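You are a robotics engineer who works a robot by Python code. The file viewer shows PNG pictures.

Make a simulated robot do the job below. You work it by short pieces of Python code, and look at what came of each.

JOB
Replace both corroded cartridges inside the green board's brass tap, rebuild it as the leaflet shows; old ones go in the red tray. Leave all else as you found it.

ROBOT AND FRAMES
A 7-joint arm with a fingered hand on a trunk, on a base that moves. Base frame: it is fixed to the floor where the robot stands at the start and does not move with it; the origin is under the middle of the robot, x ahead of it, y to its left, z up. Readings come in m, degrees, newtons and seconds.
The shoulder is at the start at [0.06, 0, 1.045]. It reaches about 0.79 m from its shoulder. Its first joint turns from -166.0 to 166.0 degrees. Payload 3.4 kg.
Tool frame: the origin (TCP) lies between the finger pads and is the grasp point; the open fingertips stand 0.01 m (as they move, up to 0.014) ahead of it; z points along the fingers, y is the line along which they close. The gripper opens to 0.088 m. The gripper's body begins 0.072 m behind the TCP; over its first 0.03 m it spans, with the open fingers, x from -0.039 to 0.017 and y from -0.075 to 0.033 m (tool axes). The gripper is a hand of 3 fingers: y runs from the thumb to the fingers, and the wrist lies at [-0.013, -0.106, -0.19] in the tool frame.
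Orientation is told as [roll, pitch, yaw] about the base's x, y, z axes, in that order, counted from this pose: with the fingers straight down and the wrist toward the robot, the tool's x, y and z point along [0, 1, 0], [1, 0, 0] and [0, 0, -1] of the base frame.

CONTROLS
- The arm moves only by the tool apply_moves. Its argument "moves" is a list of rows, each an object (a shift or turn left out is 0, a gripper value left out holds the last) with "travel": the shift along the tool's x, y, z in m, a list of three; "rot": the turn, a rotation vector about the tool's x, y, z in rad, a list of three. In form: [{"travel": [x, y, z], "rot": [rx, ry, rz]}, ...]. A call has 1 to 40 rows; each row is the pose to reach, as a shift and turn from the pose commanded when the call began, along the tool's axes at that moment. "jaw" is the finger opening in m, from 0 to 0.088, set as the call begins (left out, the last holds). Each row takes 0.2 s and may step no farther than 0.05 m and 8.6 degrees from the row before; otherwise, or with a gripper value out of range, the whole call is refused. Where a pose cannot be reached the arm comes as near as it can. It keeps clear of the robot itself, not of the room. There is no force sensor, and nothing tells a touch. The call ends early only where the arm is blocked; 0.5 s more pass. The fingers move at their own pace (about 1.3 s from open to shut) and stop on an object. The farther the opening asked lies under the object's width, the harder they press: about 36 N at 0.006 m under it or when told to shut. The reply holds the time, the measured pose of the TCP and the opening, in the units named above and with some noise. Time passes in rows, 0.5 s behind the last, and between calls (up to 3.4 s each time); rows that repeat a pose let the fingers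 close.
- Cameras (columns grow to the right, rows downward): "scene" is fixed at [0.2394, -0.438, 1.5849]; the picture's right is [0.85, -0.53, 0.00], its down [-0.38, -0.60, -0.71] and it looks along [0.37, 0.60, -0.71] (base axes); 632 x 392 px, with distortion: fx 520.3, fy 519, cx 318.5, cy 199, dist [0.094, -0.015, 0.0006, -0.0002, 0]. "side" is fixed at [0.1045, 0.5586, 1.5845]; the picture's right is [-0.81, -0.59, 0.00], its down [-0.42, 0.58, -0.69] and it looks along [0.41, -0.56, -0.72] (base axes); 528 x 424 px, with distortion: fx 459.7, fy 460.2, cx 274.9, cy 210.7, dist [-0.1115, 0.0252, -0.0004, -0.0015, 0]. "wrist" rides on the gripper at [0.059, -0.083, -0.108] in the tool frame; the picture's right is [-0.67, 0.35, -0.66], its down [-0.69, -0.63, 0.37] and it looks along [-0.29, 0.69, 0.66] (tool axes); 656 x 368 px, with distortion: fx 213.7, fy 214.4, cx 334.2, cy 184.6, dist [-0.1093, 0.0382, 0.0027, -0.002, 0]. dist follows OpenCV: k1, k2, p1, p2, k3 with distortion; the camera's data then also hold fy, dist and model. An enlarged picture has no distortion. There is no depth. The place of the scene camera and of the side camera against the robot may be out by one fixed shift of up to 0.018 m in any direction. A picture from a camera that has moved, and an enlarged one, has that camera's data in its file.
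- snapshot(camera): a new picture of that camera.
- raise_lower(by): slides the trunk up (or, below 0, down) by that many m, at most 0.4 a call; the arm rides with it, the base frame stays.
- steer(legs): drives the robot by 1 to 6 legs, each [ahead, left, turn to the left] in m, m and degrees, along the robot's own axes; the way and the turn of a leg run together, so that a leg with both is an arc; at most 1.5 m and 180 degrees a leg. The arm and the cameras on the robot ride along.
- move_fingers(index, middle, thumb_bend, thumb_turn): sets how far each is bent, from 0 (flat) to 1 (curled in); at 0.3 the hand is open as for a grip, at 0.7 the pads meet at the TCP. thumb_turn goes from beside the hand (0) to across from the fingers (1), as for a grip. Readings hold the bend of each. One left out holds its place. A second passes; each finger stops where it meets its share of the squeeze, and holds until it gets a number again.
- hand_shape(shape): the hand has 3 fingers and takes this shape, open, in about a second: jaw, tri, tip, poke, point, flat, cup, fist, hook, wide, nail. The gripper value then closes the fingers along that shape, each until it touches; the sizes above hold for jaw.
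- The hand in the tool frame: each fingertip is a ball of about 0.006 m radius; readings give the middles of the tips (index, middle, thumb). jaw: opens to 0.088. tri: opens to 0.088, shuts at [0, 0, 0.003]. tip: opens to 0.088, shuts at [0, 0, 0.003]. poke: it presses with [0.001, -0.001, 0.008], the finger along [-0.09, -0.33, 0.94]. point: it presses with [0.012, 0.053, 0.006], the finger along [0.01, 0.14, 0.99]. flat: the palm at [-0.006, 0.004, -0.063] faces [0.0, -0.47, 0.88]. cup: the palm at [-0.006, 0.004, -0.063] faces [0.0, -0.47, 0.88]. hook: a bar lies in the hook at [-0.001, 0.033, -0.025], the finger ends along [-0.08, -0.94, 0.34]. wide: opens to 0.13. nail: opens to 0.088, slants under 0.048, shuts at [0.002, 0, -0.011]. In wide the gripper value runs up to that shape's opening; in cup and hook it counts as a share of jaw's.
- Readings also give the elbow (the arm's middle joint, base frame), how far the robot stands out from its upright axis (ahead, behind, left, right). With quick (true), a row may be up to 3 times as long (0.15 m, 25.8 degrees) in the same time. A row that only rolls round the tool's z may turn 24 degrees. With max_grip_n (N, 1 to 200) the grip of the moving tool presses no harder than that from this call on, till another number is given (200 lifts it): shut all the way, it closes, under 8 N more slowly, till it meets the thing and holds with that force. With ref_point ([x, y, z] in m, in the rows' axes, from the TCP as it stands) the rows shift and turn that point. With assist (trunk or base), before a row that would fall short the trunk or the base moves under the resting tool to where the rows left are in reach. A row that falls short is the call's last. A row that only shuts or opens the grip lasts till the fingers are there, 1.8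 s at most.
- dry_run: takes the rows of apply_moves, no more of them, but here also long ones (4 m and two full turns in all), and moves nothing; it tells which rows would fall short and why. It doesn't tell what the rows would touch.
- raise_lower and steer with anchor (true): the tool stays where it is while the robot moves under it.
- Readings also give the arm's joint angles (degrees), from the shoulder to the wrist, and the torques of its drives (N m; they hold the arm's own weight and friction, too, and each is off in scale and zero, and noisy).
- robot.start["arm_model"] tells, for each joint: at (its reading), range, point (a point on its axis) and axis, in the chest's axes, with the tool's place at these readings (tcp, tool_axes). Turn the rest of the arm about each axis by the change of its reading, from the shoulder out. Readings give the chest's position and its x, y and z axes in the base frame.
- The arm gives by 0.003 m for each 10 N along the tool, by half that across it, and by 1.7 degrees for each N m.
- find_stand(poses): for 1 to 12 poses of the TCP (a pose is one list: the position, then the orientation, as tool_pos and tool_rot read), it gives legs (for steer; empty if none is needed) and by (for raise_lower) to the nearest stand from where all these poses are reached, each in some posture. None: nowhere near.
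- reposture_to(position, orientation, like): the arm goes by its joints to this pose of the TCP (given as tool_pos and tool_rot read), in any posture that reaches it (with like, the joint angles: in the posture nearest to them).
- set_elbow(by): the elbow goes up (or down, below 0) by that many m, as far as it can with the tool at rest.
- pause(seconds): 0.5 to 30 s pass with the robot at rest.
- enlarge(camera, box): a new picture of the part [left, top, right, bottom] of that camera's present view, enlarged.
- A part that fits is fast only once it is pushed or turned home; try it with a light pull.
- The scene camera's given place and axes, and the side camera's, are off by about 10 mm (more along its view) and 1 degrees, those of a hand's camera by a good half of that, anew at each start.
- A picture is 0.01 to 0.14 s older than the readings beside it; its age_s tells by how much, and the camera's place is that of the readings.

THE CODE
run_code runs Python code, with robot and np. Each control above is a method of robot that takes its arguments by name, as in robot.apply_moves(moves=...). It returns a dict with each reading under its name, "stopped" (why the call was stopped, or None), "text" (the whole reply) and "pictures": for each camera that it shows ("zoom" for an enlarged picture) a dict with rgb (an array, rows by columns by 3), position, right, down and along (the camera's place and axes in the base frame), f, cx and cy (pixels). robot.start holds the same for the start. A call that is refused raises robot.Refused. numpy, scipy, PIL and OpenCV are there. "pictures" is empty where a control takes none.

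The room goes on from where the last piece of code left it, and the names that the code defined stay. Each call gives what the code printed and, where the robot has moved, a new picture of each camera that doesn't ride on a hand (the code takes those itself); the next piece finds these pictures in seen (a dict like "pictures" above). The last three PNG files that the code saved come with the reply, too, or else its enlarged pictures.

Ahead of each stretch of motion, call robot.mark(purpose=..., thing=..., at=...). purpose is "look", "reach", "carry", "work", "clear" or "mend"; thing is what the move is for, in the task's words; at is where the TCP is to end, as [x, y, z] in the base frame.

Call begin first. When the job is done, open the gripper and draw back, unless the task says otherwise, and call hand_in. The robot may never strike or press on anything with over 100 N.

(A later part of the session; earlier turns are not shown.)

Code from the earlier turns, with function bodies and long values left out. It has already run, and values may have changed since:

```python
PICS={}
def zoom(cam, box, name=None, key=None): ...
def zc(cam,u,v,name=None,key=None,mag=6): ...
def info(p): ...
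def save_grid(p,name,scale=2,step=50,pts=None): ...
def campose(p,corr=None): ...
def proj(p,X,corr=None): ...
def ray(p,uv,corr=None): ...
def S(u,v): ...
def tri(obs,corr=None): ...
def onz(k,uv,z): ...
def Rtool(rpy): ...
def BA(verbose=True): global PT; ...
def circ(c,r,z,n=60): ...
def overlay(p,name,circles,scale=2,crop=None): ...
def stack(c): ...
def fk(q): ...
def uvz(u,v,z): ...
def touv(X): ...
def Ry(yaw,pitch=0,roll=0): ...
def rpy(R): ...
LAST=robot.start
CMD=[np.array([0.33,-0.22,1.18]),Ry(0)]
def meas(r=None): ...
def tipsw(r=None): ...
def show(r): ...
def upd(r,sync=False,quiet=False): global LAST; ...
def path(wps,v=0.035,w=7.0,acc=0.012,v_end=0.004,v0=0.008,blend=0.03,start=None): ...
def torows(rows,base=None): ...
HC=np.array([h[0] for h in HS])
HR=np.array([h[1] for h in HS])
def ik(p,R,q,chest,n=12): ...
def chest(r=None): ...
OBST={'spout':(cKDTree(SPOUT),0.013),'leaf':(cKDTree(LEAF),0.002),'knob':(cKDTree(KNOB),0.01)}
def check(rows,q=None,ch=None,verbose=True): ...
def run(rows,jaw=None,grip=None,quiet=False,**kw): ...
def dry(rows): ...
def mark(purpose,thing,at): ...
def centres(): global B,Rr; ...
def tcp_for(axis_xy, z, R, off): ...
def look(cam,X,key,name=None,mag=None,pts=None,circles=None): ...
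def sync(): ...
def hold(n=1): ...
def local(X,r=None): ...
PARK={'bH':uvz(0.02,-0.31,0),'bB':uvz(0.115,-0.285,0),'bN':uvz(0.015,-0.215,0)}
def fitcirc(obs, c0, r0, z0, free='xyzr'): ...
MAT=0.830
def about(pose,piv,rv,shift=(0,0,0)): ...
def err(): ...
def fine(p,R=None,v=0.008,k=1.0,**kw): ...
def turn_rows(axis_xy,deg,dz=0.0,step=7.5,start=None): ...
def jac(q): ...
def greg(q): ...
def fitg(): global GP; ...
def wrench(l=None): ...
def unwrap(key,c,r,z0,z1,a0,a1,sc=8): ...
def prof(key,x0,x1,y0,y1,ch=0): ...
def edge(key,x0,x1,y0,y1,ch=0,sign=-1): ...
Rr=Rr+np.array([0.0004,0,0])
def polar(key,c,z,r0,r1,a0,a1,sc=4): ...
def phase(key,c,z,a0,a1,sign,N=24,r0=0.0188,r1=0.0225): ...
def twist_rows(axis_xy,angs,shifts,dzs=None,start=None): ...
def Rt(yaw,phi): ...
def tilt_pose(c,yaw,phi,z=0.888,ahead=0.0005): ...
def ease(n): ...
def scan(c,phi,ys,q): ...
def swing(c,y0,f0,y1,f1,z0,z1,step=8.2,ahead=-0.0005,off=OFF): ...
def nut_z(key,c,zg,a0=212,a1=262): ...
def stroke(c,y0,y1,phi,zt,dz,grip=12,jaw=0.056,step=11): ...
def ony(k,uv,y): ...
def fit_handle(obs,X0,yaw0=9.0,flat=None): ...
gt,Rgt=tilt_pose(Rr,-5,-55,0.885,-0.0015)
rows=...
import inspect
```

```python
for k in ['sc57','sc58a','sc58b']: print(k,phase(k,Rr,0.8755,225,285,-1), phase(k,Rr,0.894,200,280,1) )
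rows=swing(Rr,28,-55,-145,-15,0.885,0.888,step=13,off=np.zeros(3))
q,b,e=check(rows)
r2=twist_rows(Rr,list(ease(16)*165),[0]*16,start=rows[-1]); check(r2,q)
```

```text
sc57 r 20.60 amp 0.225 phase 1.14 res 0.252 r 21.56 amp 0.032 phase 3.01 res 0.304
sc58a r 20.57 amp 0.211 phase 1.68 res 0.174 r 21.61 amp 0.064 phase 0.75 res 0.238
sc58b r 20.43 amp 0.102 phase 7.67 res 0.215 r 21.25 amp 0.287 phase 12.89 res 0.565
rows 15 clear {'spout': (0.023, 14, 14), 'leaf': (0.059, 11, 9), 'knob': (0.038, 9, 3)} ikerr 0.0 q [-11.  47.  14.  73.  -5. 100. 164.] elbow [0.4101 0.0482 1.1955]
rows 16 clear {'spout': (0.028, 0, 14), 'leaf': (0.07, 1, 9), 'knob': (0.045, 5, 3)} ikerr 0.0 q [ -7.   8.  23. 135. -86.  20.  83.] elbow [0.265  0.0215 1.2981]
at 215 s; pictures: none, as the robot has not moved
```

```python
OFFR=np.array([0.0008,0.0,0.0005])
def stroke(c,y0,y1,phi,zt,dz,grip=12,jaw=0.056,step=11,off=OFFR,f0=None):
    yc=rpy(CMD[1])[2] if f0 is None else YC[0]
    yc=YC[0]
    run(hold(),jaw=jaw,quiet=True)
    run(swing(c,yc,phi if f0 is None else f0,y0,phi,CMD[0][2]+off[2],zt,step=13,off=off),quick=True,quiet=True)
    e0=err()
    run(hold(),jaw=0.0,grip=grip,quiet=True); print('err',np.round(e0,4),'grip',LAST['grip_width'],wrench(),np.round((tipsw()-c*[1,1,0]).ravel(),4))
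    n=int(np.ceil(abs(y1-y0)/step))+1; e=ease(n)
    run(twist_rows(c,list(e*(y1-y0)),[0]*n,dzs=list(e*dz)),quick=True); print(wrench(),np.round((tipsw()-c*[1,1,0]).ravel(),4))
    YC[0]=y1
YC=[28.0]
print(Rr)
stroke(Rr,-145,20,-15,0.888,0.0007,f0=-55)
p=look('scene',np.r_[Rr[:2],0.89],'sc59','z1.png')
p=look('side',np.r_[Rr[:2],0.89],'si59','z2.png')
print(nut_z('sc59',Rr,0.876,235,285), nut_z('sc57',Rr,0.876,235,285))
```

```text
[0.5648 0.136  0.9198]
err [ 0.0001 -0.0008  0.0002] grip 0.0345 [-0.11  1.25  1.    0.18  0.18 -0.13] [-0.0179 -0.018   0.8837 -0.0257 -0.0055  0.8871  0.0186  0.0128  0.8855]
t 225.9 stop None pos [0.5645 0.1377 0.8869] rot [-15.0, 0.1, 20.3] err mm [-1.3 -0.7 -1.3] w 0.0331
  tips [[0.0049, 0.0209, 0.0033], [-0.0095, 0.0226, 0.002], [-0.0006, -0.0245, 0.0029]] q [-8.3, 8.2, 20.1, 134.1, -85.8, 18.9, 81.2] tq [0.64, -7.9, -0.18, -5.36, -0.36, 0.03, -0.01] elbow [0.2658, 0.0247, 1.2982]
[ 0.69 -0.99  2.69 -0.05  0.05  0.02] [ 0.018   0.0126  0.8824  0.0243  0.0004  0.8874 -0.0228 -0.0081  0.8843]
(np.float64(0.87609), 'r 20.36 amp 0.248 phase 3.44 res 0.209') (np.float64(0.87516), 'r 20.37 amp 0.267 phase 1.32 res 0.253')
at 226 s; pictures: scene, side, z1.png, z2.png
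```

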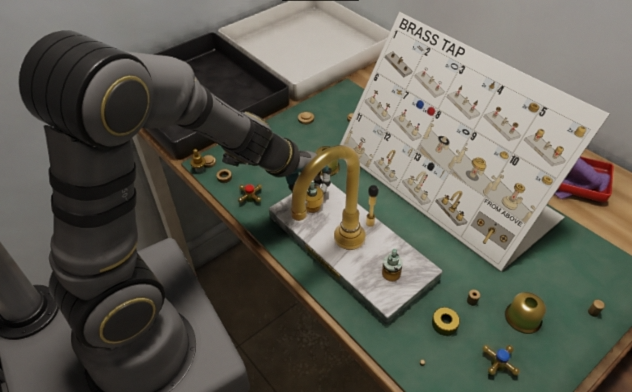

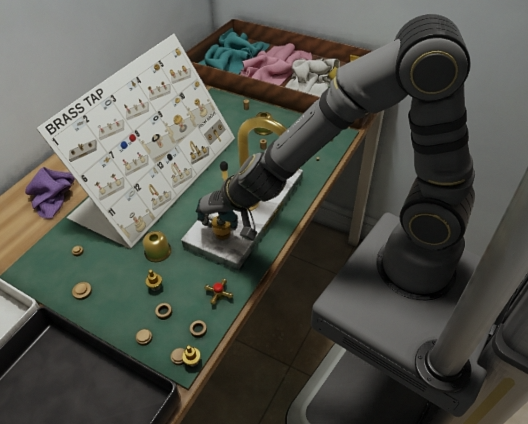

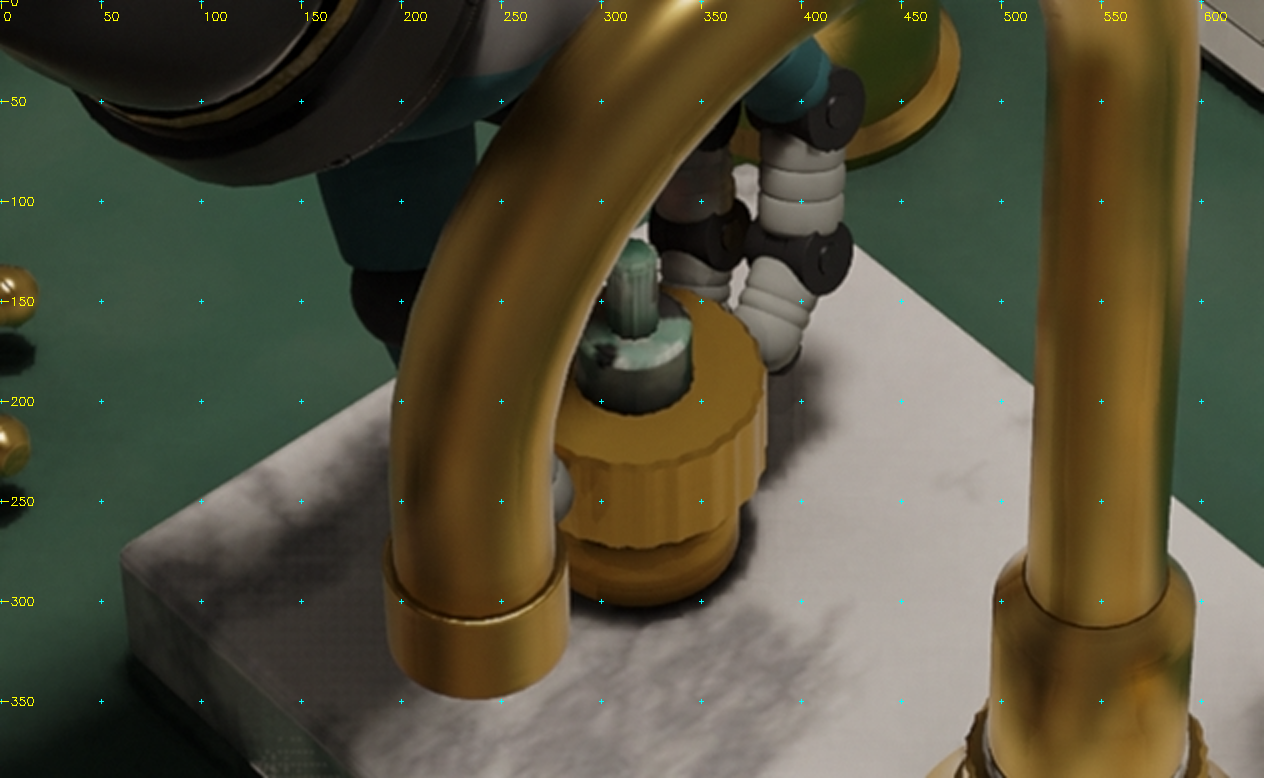

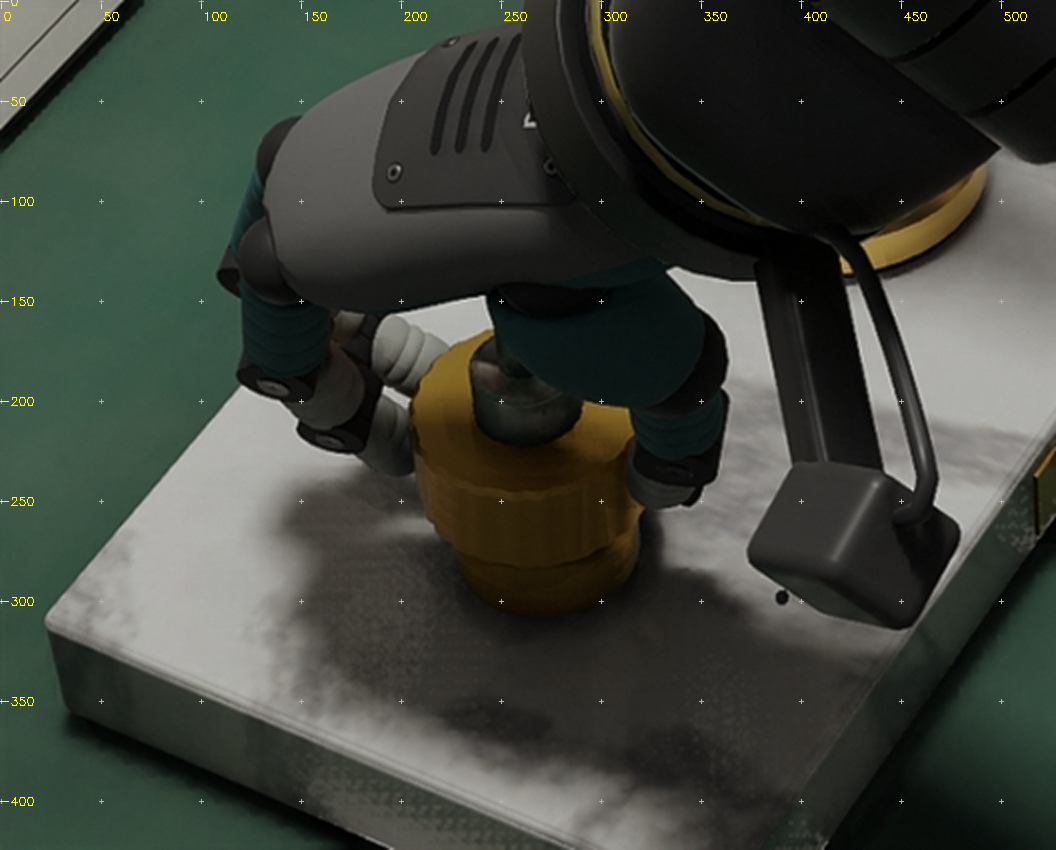

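```python
zb=0.8761
for i in range(5):
    stroke(Rr,-145,20,-15,zb+0.0128,0.0012)
    look('scene',np.r_[Rr[:2],0.89],'sc60_%d'%i,'z1.png')
    z,s=nut_z('sc60_%d'%i,Rr,zb+0.0007,240,285); print('NUT',z,s)
    if LAST['stopped'] or not (0.0002<z-zb<0.0013): print('odd'); break
    zb=z
p=look('side',np.r_[Rr[:2],0.89],'si60','z2.png')
```

```text
err [ 0.0004 -0.0007 -0.    ] grip 0.0339 [ 2.57  1.66  1.43  0.1   0.25 -0.14] [-0.017  -0.0181  0.8847 -0.0239 -0.0066  0.8872  0.0185  0.0127  0.886 ]
t 236.5 stop None pos [0.5658 0.1364 0.8884] rot [-15.3, 0.0, 20.3] err mm [ 0.4 -1.7 -1.2] w 0.0321
  tips [[0.0047, 0.0207, 0.0037], [-0.0106, 0.0201, 0.003], [0.0008, -0.0248, 0.0032]] q [-6.8, 8.1, 21.7, 134.2, -86.0, 19.4, 81.2] tq [-0.73, -7.9, 1.16, -5.09, -0.28, -0.54, 0.15] elbow [0.2644, 0.0219, 1.2976]
[-2.25  1.59  2.59  0.01 -0.4  -0.03] [ 0.0192  0.0109  0.8836  0.0237 -0.003   0.8883 -0.0222 -0.0083  0.8851]
NUT 0.87667 r 20.37 amp 0.273 phase 0.41 res 0.297
err [-0.0004  0.0001  0.0005] grip 0.0348 [ 1.42  1.79  1.46  0.07  0.33 -0.12] [-0.0173 -0.0193  0.8842 -0.0247 -0.0077  0.8877  0.0191  0.0114  0.8855]
t 246.4 stop None pos [0.5658 0.1392 0.891 ] rot [-15.4, 0.0, 20.4] err mm [-1.9 -0.2  0.8] w 0.0323
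  tips [[0.0045, 0.0197, 0.0028], [-0.0085, 0.0201, 0.0027], [0.0008, -0.0274, 0.0035]] q [-5.7, 8.3, 23.0, 133.8, -85.2, 19.8, 80.4] tq [0.5, -7.09, 0.23, -5.07, -0.37, -0.19, 0.02] elbow [0.267, 0.0192, 1.2978]
[ 1.34  0.01  0.11 -0.04 -0.08  0.02] [ 0.0182  0.0134  0.8871  0.023   0.0018  0.8907 -0.0246 -0.0065  0.8874]
NUT 0.8774 r 20.36 amp 0.230 phase 13.57 res 0.294
err [-0.0012  0.0008  0.0004] grip 0.0339 [ 1.78  1.04  2.05  0.18  0.07 -0.12] [-0.0167 -0.0182  0.8859 -0.0241 -0.0056  0.8895  0.0183  0.014   0.888 ]
t 256.6 stop None pos [0.5655 0.1367 0.8912] rot [-14.9, -0.2, 20.3] err mm [-1.8 -0.7  0.3] w 0.0319
  tips [[0.0048, 0.0214, 0.0035], [-0.0085, 0.0201, 0.0035], [0.001, -0.0261, 0.003]] q [-6.4, 7.9, 21.7, 134.0, -85.7, 18.9, 80.9] tq [0.25, -6.66, 0.27, -4.43, -0.29, -0.29, 0.0] elbow [0.2639, 0.024, 1.2979]
[ 0.24 -0.12 -0.63 -0.01 -0.08  0.07] [ 0.0195  0.0116  0.8867  0.0227 -0.0009  0.8901 -0.0238 -0.0082  0.888 ]
NUT 0.87806 r 20.36 amp 0.185 phase 12.89 res 0.189
err [ 0.0009 -0.0008 -0.0011] grip 0.0331 [ 4.52  2.32  2.14 -0.05  0.64 -0.11] [-0.0168 -0.0184  0.8852 -0.0238 -0.0057  0.8895  0.0188  0.0131  0.889 ]
t 266.9 stop None pos [0.567  0.1365 0.8921] rot [-15.2, -0.2, 20.6] err mm [ 0.1 -1.4  0.5] w 0.0307
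  tips [[0.0064, 0.0196, 0.0033], [-0.0097, 0.0197, 0.0043], [0.0016, -0.0256, 0.0028]] q [-7.1, 7.7, 21.1, 134.0, -85.0, 18.9, 80.0] tq [0.53, -7.68, -0.15, -6.53, -0.35, 0.02, 0.0] elbow [0.2633, 0.0205, 1.2986]
[ 4.3   1.05  2.53 -0.37  0.55 -0.18] [ 0.0187  0.0124  0.8873  0.0244 -0.0024  0.8906 -0.022  -0.0078  0.8889]
NUT 0.87889 r 20.35 amp 0.171 phase 8.02 res 0.060
err [ 0.0006 -0.0005 -0.0006] grip 0.0328 [ 0.11  2.51  2.11  0.11  0.29 -0.16] [-0.0159 -0.0177  0.8853 -0.0241 -0.0071  0.8902  0.0196  0.013   0.8885]
t 277.4 stop None pos [0.5638 0.1387 0.8923] rot [-15.0, -0.1, 20.2] err mm [ 0.2  0.4 -0.1] w 0.0333
  tips [[0.0047, 0.0221, 0.004], [-0.0107, 0.0225, 0.0028], [0.0001, -0.0238, 0.0026]] q [-5.3, 7.3, 23.3, 134.4, -84.4, 19.5, 80.0] tq [0.38, -6.61, 0.0, -3.69, -0.22, -0.01, -0.03] elbow [0.2588, 0.0164, 1.2991]
[-2.23 -1.47  0.42 -0.06 -0.17  0.02] [ 0.0186  0.0136  0.8873  0.024   0.0001  0.8924 -0.0231 -0.0061  0.8897]
NUT 0.87948 r 20.36 amp 0.201 phase 4.81 res 0.118
at 277 s; pictures: scene, side, z1.png, z2.png
```

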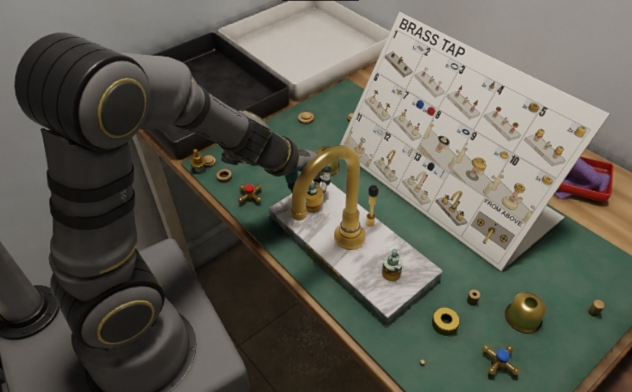

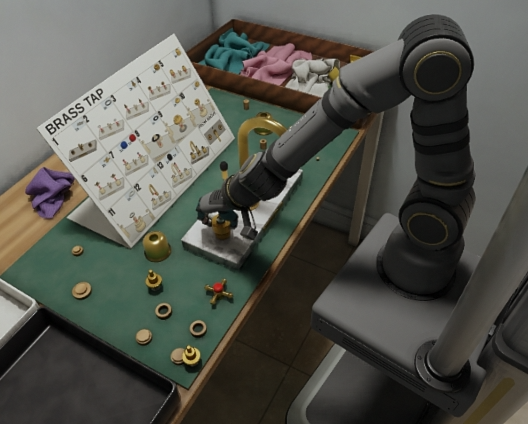

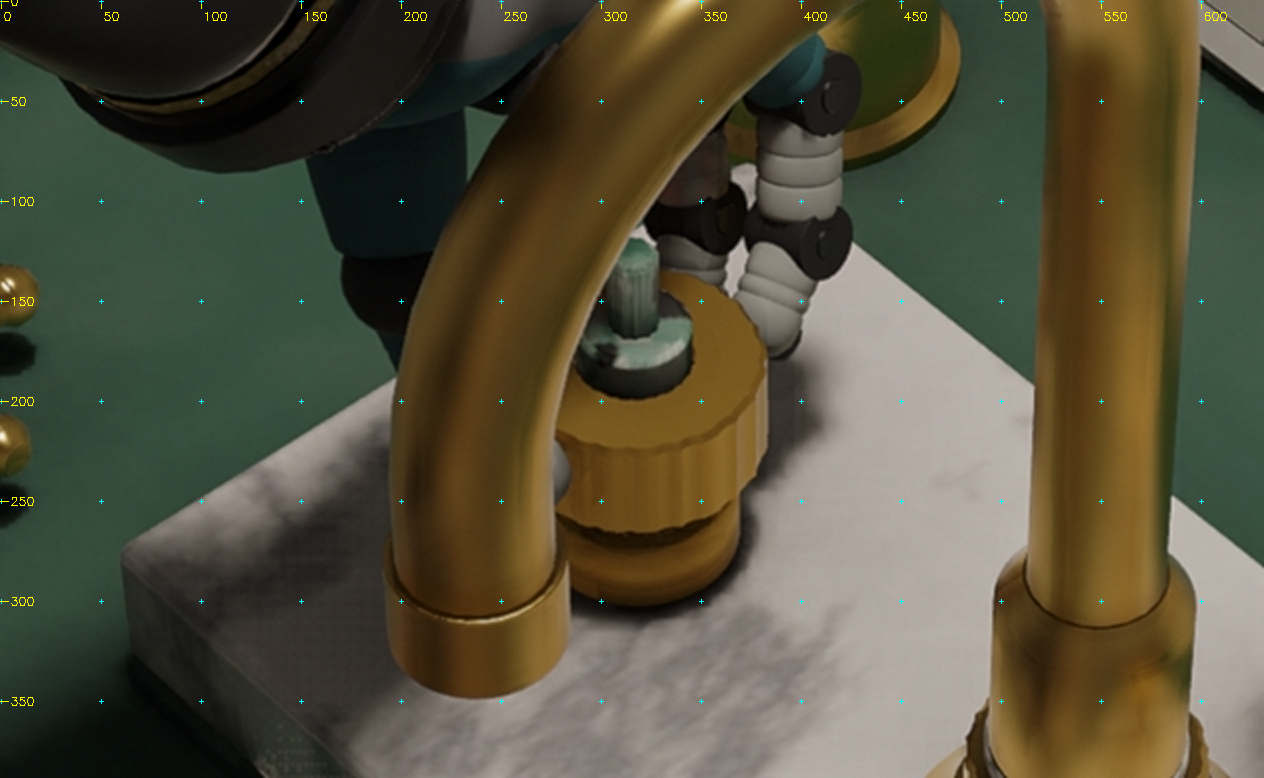

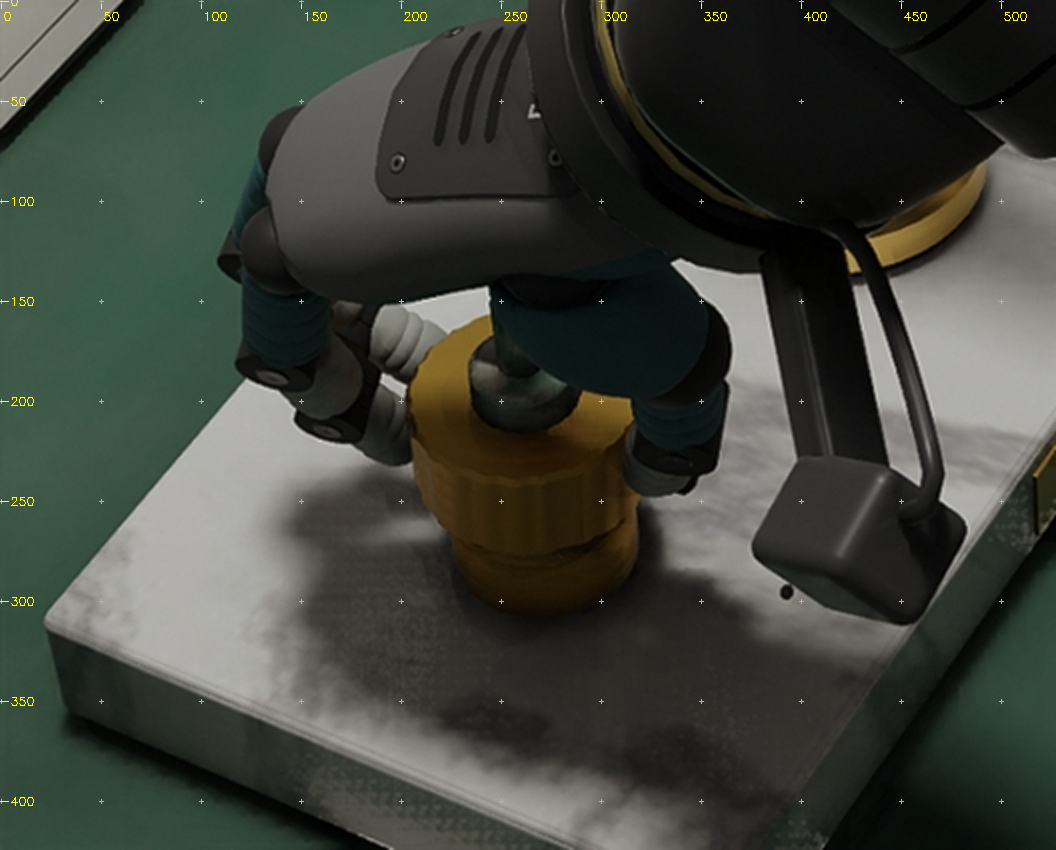

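```python
for i in range(3):
    stroke(Rr,-145,20,-15,zb+0.0128,0.0015 if i==0 else 0.0035)
    look('scene',np.r_[Rr[:2],0.89],'sc61_%d'%i,'z1.png')
    z,s=nut_z('sc61_%d'%i,Rr,zb+0.0007,240,285); print('NUT',z,s)
    if LAST['stopped'] or not (0.0002<z-zb<0.0012): print('odd/free'); break
    zb=z
p=look('side',np.r_[Rr[:2],0.89],'si61','z2.png')
```

```text
err [ 0.002  -0.0011 -0.0005] grip 0.0337 [ 0.17  0.68  2.33  0.24 -0.04 -0.17] [-0.0163 -0.0169  0.8878 -0.0224 -0.0066  0.8916  0.0199  0.0127  0.8893]
t 287.7 stop None pos [0.5647 0.1363 0.893 ] rot [-15.3, 0.0, 20.3] err mm [ 0.5 -1.9 -0.3] w 0.0322
  tips [[0.0052, 0.0229, 0.0041], [-0.011, 0.0211, 0.0023], [0.0005, -0.0241, 0.0023]] q [-6.5, 7.2, 21.9, 134.3, -83.7, 19.3, 79.0] tq [-1.38, -7.76, 1.65, -4.77, -0.2, -0.77, 0.15] elbow [0.2605, 0.0217, 1.2983]
[-4.21  2.42  3.24 -0.04 -0.4  -0.03] [ 0.02    0.0119  0.8877  0.0236 -0.0029  0.8937 -0.0226 -0.0082  0.8906]
NUT 0.88016 r 20.36 amp 0.189 phase 4.48 res 0.063
err [ 0.0002 -0.0002  0.0006] grip 0.0351 [ 0.81  1.34  0.81 -0.01  0.54 -0.14] [-0.0173 -0.0173  0.8882 -0.0256 -0.0057  0.8929  0.0205  0.0148  0.8904]
t 297.8 stop None pos [0.5648 0.1364 0.895 ] rot [-15.2, -0.1, 20.3] err mm [-0.2 -0.5 -1. ] w 0.032
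  tips [[0.0058, 0.0222, 0.0031], [-0.0101, 0.0223, 0.0028], [0.0008, -0.0253, 0.0023]] q [-4.2, 6.9, 24.2, 134.4, -83.5, 19.3, 78.6] tq [1.2, -9.22, -0.63, -6.34, -0.52, 0.48, -0.05] elbow [0.2619, 0.0217, 1.2992]
[-0.22 -2.68  7.37 -0.06  0.01 -0.01] [ 0.0192  0.0126  0.8905  0.0246 -0.0017  0.895  -0.0238 -0.0082  0.8925]
NUT 0.88096 r 20.36 amp 0.189 phase 1.04 res 0.077
err [ 0.0012 -0.0004  0.0004] grip 0.0336 [ 2.19  1.    1.48 -0.08  0.61 -0.09] [-0.0164 -0.0174  0.8899 -0.0231 -0.0041  0.8923  0.0195  0.0132  0.892 ]
t 308.2 stop None pos [0.5645 0.1363 0.8966] rot [-15.1, 0.0, 20.5] err mm [ 1.1 -0.6 -0.2] w 0.0344
  tips [[0.0047, 0.0235, 0.0024], [-0.0102, 0.0213, 0.0039], [0.0004, -0.0255, 0.0021]] q [-3.6, 6.3, 24.7, 134.5, -81.7, 19.1, 76.7] tq [0.35, -6.47, 0.05, -3.86, -0.17, -0.09, 0.0] elbow [0.2569, 0.0196, 1.3031]
[-2.1  -1.24  0.84 -0.04 -0.03  0.  ] [ 0.0204  0.0122  0.8931  0.0235 -0.0024  0.8955 -0.0241 -0.0088  0.8945]
code45:9: RuntimeWarning: invalid value encountered in divide
  d=np.clip(np.gradient(im,axis=0)*sign,0,None)**3; r=(d*Rs[:,None]).sum(0)/d.sum(0)
NUT nan r nan amp nan phase nan res nan
odd/free
at 308 s; pictures: scene, side, z1.png, z2.png
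```

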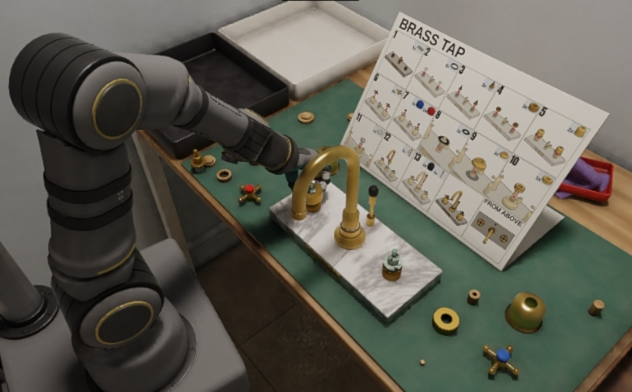

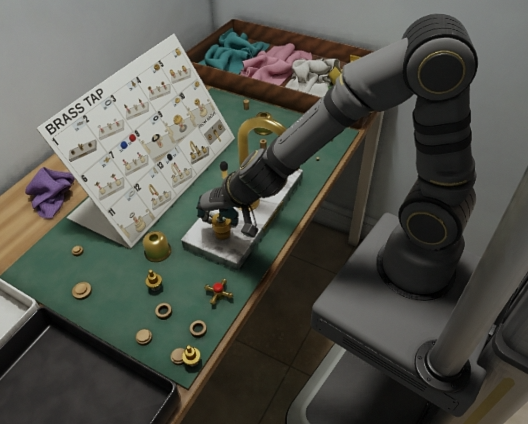

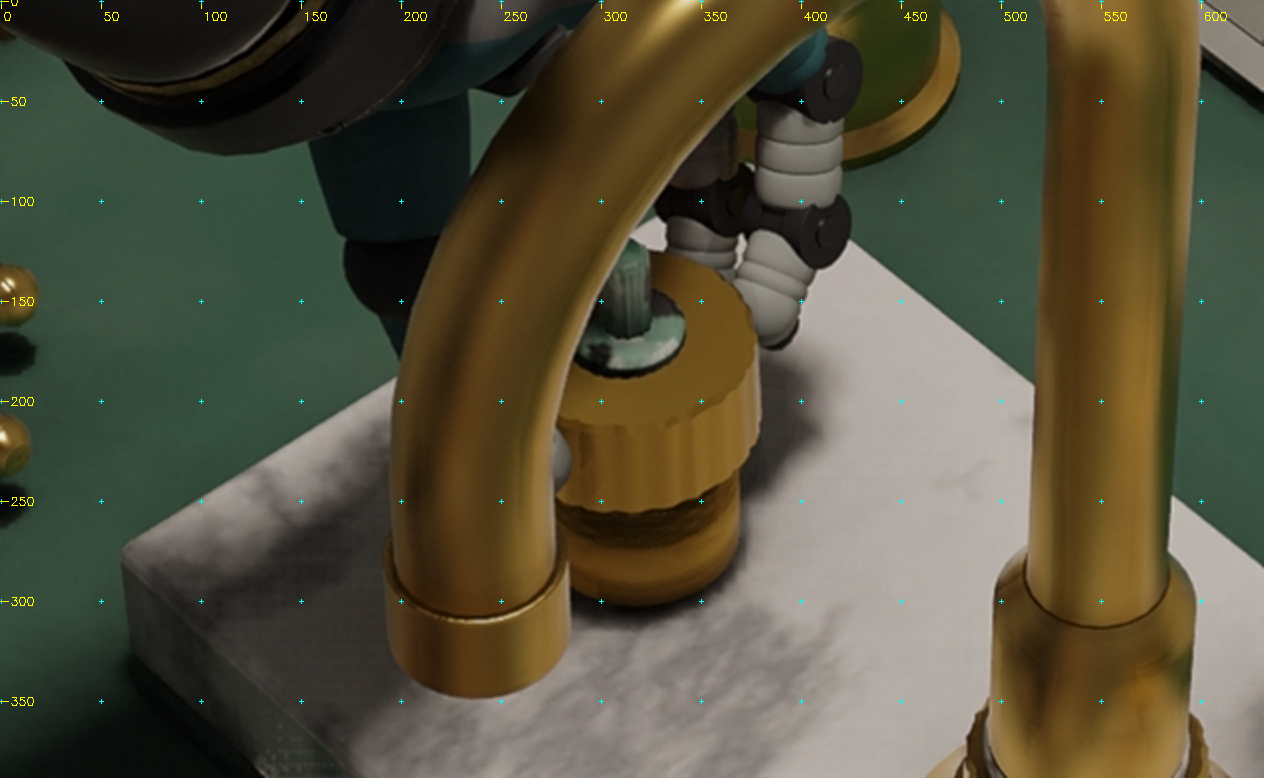

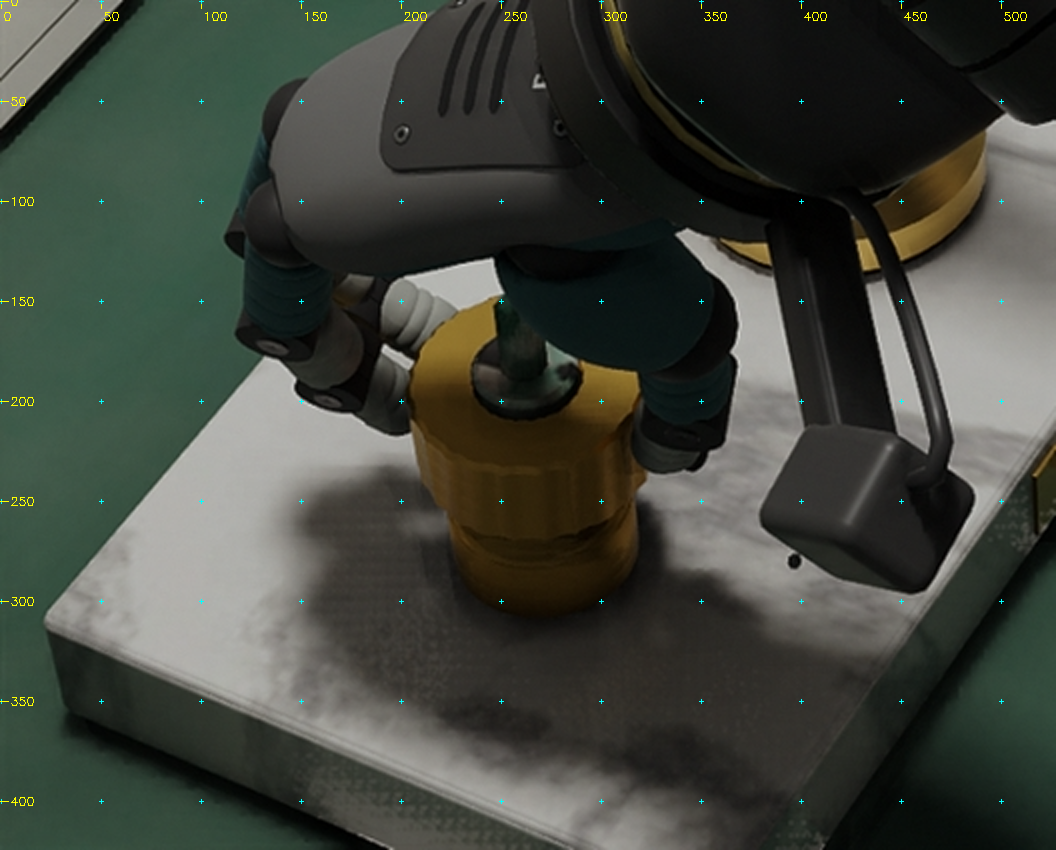

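```python
PARK['rN']=uvz(0.02,0.205,MAT)
p0=CMD[0].copy(); R0=CMD[1].copy()
mark('carry','red side nut',PARK['rN']+[0,0,0.012])
r=run(path([(p0+[0.0006,0,0.008],R0),(p0+[0.0006,0,0.052],R0)],v=0.012,v0=0.004,v_end=0.005))
print(wrench())
p=look('scene',np.r_[Rr[:2],0.915],'sc62','z1.png')
p=look('side',np.r_[Rr[:2],0.915],'si62','z2.png')
p=look('wrist',np.r_[Rr[:2],0.915],'w62','z3.png',mag=2)
```

```text
t 309.8 stop None pos [0.5645 0.1368 0.9492] rot [-15.1, 0.0, 20.3] err mm [ 0.5 -0.1  0.4] w 0.0328
  tips [[0.0054, 0.0217, 0.0033], [-0.009, 0.0207, 0.0031], [-0.0003, -0.0247, 0.0018]] q [-1.9, -2.5, 25.3, 131.6, -48.1, 20.8, 43.3] tq [-0.02, -5.83, -0.19, -5.36, -0.1, -0.21, 0.02] elbow [0.2159, 0.0149, 1.3055]
[-1.3  -0.31  4.04 -0.06  0.72  0.  ]
at 310 s; pictures: scene, side, z1.png, z2.png, z3.png
```

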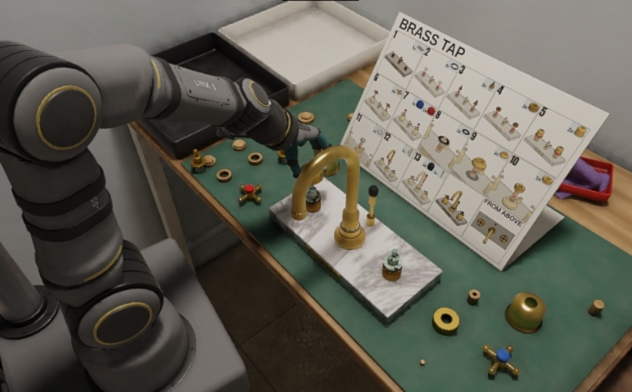

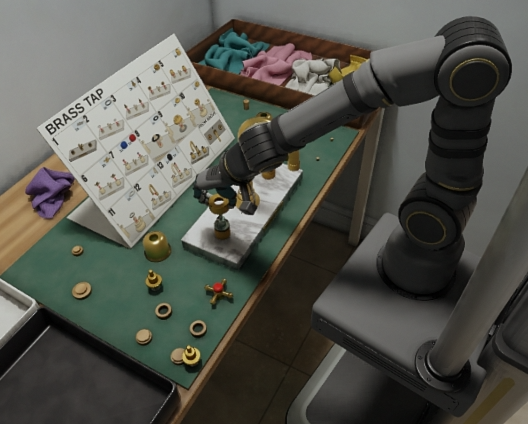

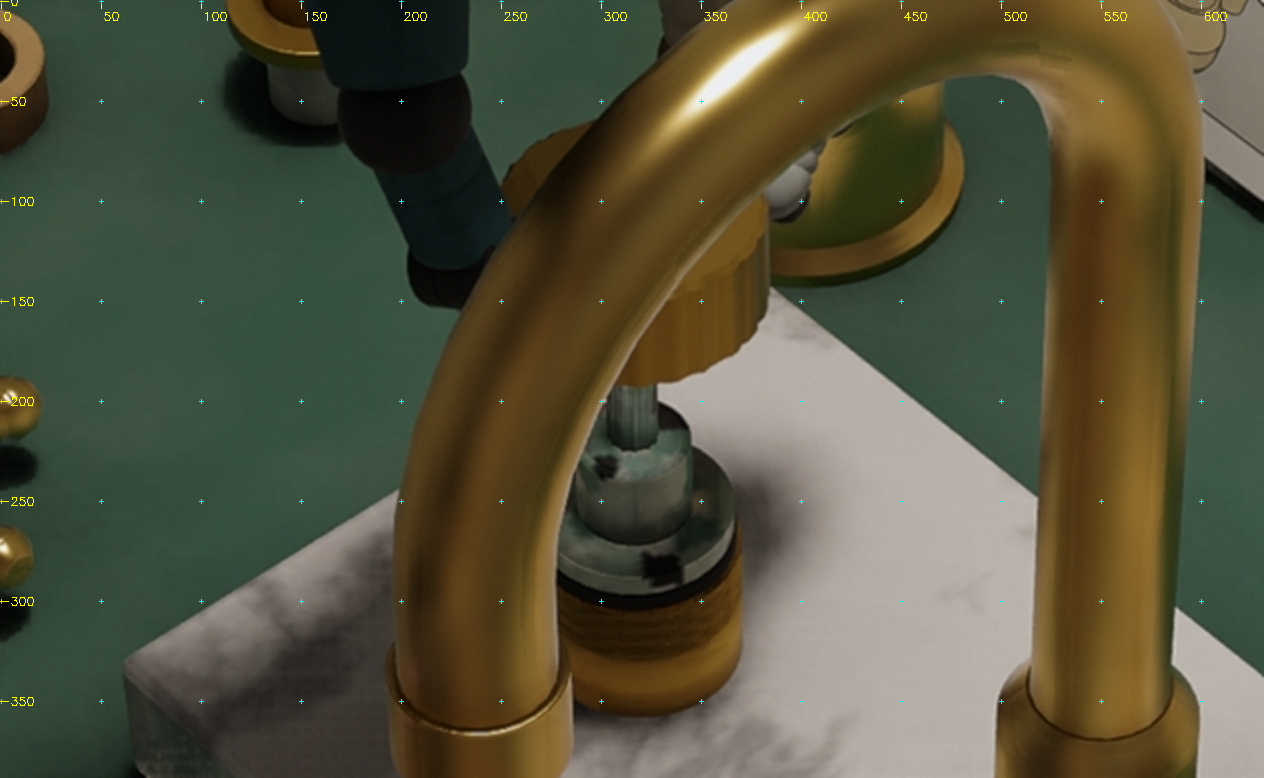

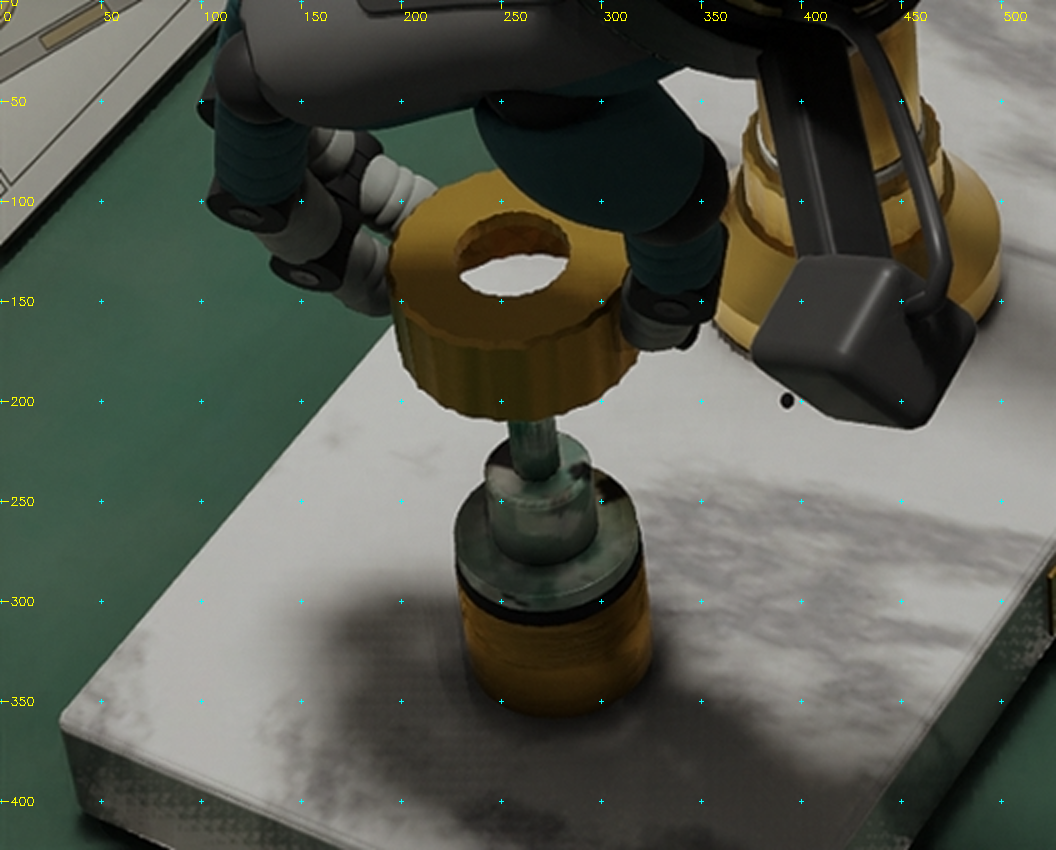

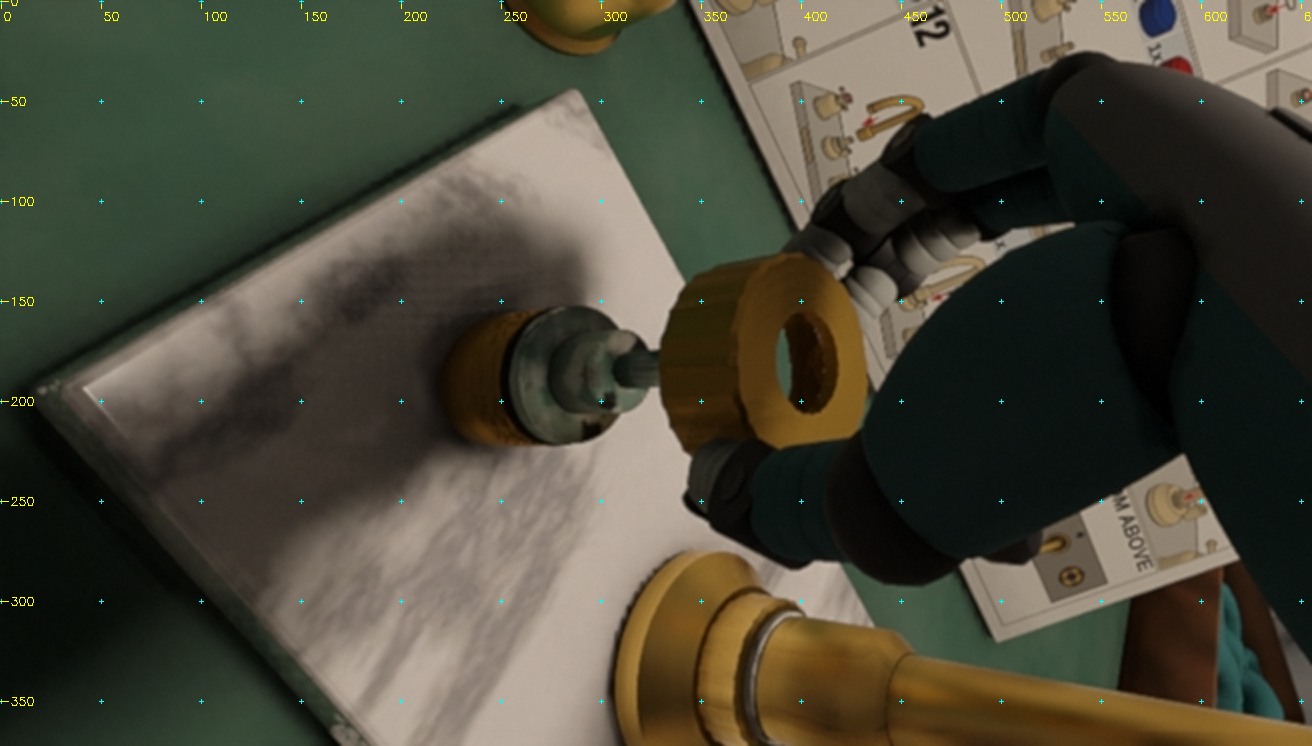

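```python
pm,Rm=meas()
cn=np.r_[pm[:2]+[-0.0005,-0.0005],pm[2]-0.012]
save_grid(PICS['si62'],'z1.png',pts=proj(PICS['si62'],np.vstack([circ(cn[:2],0.0205,cn[2]),circ(cn[:2],0.0205,cn[2]+0.0185)]))) if False else None
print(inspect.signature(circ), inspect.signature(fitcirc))
print(nut_z('si62',cn,cn[2],110,165), nut_z('sc62',cn,cn[2],255,290))
tgt=PARK['rN'].copy(); tgt[2]=MAT+0.012+0.004
rows=path([(np.r_[tgt[:2],CMD[0][2]],CMD[1]),(tgt,CMD[1])],v=0.03)
check(rows)
```

```text
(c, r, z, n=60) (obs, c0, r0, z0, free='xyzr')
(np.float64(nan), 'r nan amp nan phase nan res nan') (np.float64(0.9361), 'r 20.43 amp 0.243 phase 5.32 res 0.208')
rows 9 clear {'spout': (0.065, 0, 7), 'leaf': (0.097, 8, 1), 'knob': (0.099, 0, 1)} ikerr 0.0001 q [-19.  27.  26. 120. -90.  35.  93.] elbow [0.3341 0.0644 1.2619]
at 310 s; pictures: none, as the robot has not moved
```

```python
tgt[2]=MAT+0.013+0.003
r=run(path([(np.r_[tgt[:2],CMD[0][2]],CMD[1]),(tgt,CMD[1])],v=0.03)); print(wrench())
r=fine([tgt[0],tgt[1],MAT+0.0123]); print(wrench())
p=look('scene',PARK['rN'],'sc63','z1.png')
p=look('wrist',PARK['rN'],'w63','z3.png',mag=2)
```

```text
t 312.0 stop None pos [0.5681 0.2399 0.8471] rot [-15.0, -0.2, 20.3] err mm [ 0.8 -0.7  1.1] w 0.0328
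  tips [[0.0054, 0.0217, 0.0033], [-0.009, 0.0207, 0.0031], [-0.0003, -0.0247, 0.0018]] q [-18.5, 27.4, 26.4, 119.7, -90.7, 34.4, 93.1] tq [0.1, -9.21, 0.93, -3.91, -0.34, 0.08, 0.07] elbow [0.3344, 0.0621, 1.2608]
[-0.9  -0.23 -0.79 -0.17 -0.35 -0.16]
t 312.6 stop None pos [0.568  0.2413 0.8428] rot [-15.0, -0.2, 20.3] err mm [1.6 0.  1.6] w 0.033
  tips [[0.0054, 0.0217, 0.0033], [-0.009, 0.0207, 0.0031], [-0.0003, -0.0247, 0.0018]] q [-18.9, 28.3, 26.0, 119.6, -92.1, 34.6, 94.5] tq [-0.31, -8.52, 0.98, -3.92, -0.3, 0.16, 0.08] elbow [0.3368, 0.0632, 1.2593]
[ 0.05  1.89 -3.03 -0.6  -0.43 -0.44]
at 313 s; pictures: scene, side, z1.png, z3.png
```

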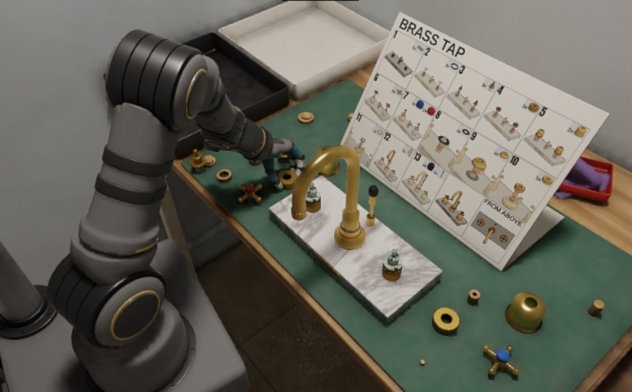

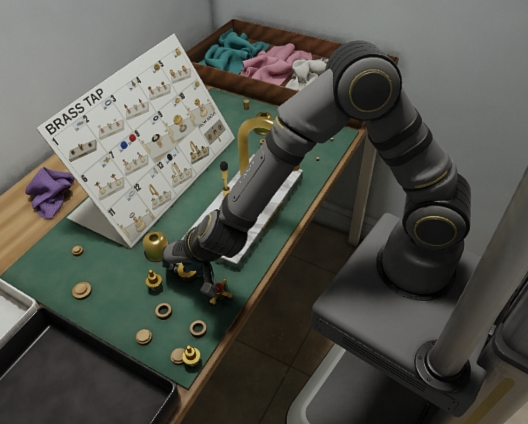

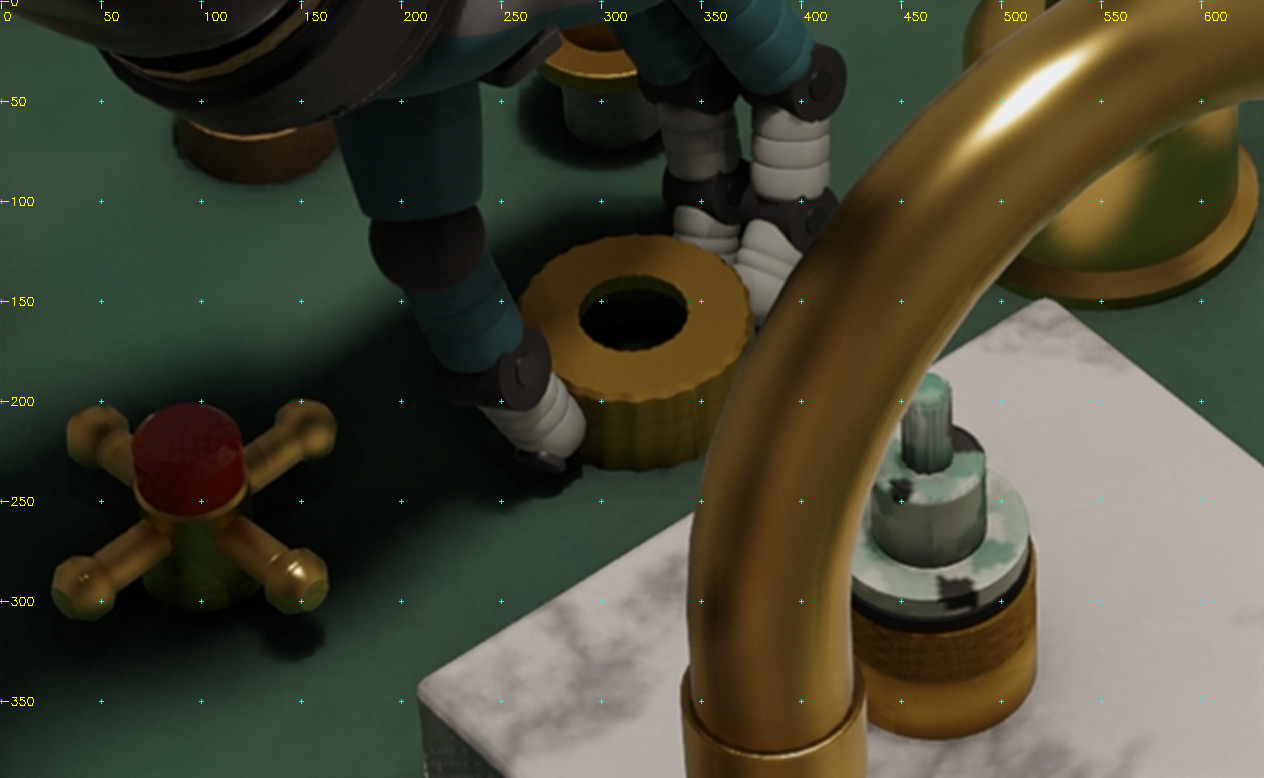

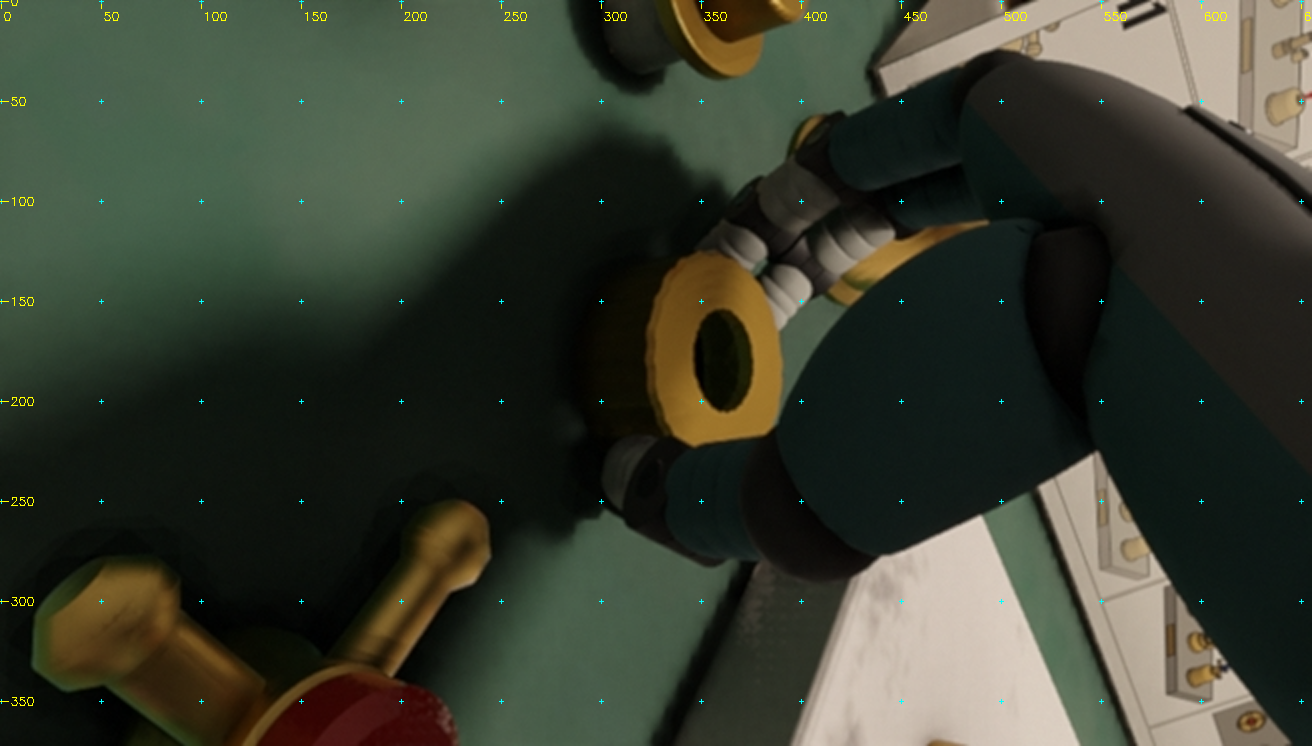

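```python
print(HC,HR,{k:(v[0].n,v[1]) for k,v in OBST.items()})
print({k:v for k,v in LAST.items() if k not in('pictures','text')})
p=look('scene',[1.06,-0.07,0.85],'sc_tray','z1.png')
p=look('side',[1.0,0.2,0.85],'si_tray','z2.png',mag=3)
```

```text
[[ 0.     0.     0.   ]
 [ 0.     0.035 -0.02 ]
 [ 0.    -0.035 -0.02 ]
 [ 0.     0.035 -0.05 ]
 [ 0.    -0.035 -0.055]
 [-0.011  0.008 -0.087]
 [-0.011 -0.035 -0.1  ]
 [-0.013 -0.064 -0.134]
 [-0.013 -0.106 -0.19 ]
 [ 0.066 -0.098 -0.124]] [0.012 0.022 0.02  0.022 0.02  0.028 0.033 0.047 0.06  0.028] {'spout': (78, 0.013), 'leaf': (2666, 0.002), 'knob': (18, 0.01)}
{'stopped': None, 'time_s': 312.6, 'tool_pos': [0.568, 0.2413, 0.8428], 'tool_rot': [-15.0, -0.2, 20.3], 'grip_width': 0.033, 'shape': 'jaw', 'bend': [0.55, 0.56, 0.55, 1.0], 'fingertips': [[0.0054, 0.0217, 0.0033], [-0.009, 0.0207, 0.0031], [-0.0003, -0.0247, 0.0018]], 'joint angles': [-18.9, 28.3, 26.0, 119.6, -92.1, 34.6, 94.5], 'joint torques': [-0.31, -8.52, 0.98, -3.92, -0.3, 0.16, 0.08], 'elbow': [0.3368, 0.0632, 1.2593], "joints allow a turn about the tool's z of": [150.0, -20.0], 'trunk travel left (down, up)': [-0.518, 0.072], 'robot x, y, heading': [0.1377, -0.0024, 0.1], 'stands out': [0.48, 0.261, 0.31, 0.239], 'chest position': [0.1397, 0.002, 1.0446], 'chest axes': [[1.0, 0.0018, 0.0002], [-0.0018, 1.0, -0.001], [-0.0002, 0.001, 1.0]]}
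at 313 s; pictures: z1.png, z2.png
```

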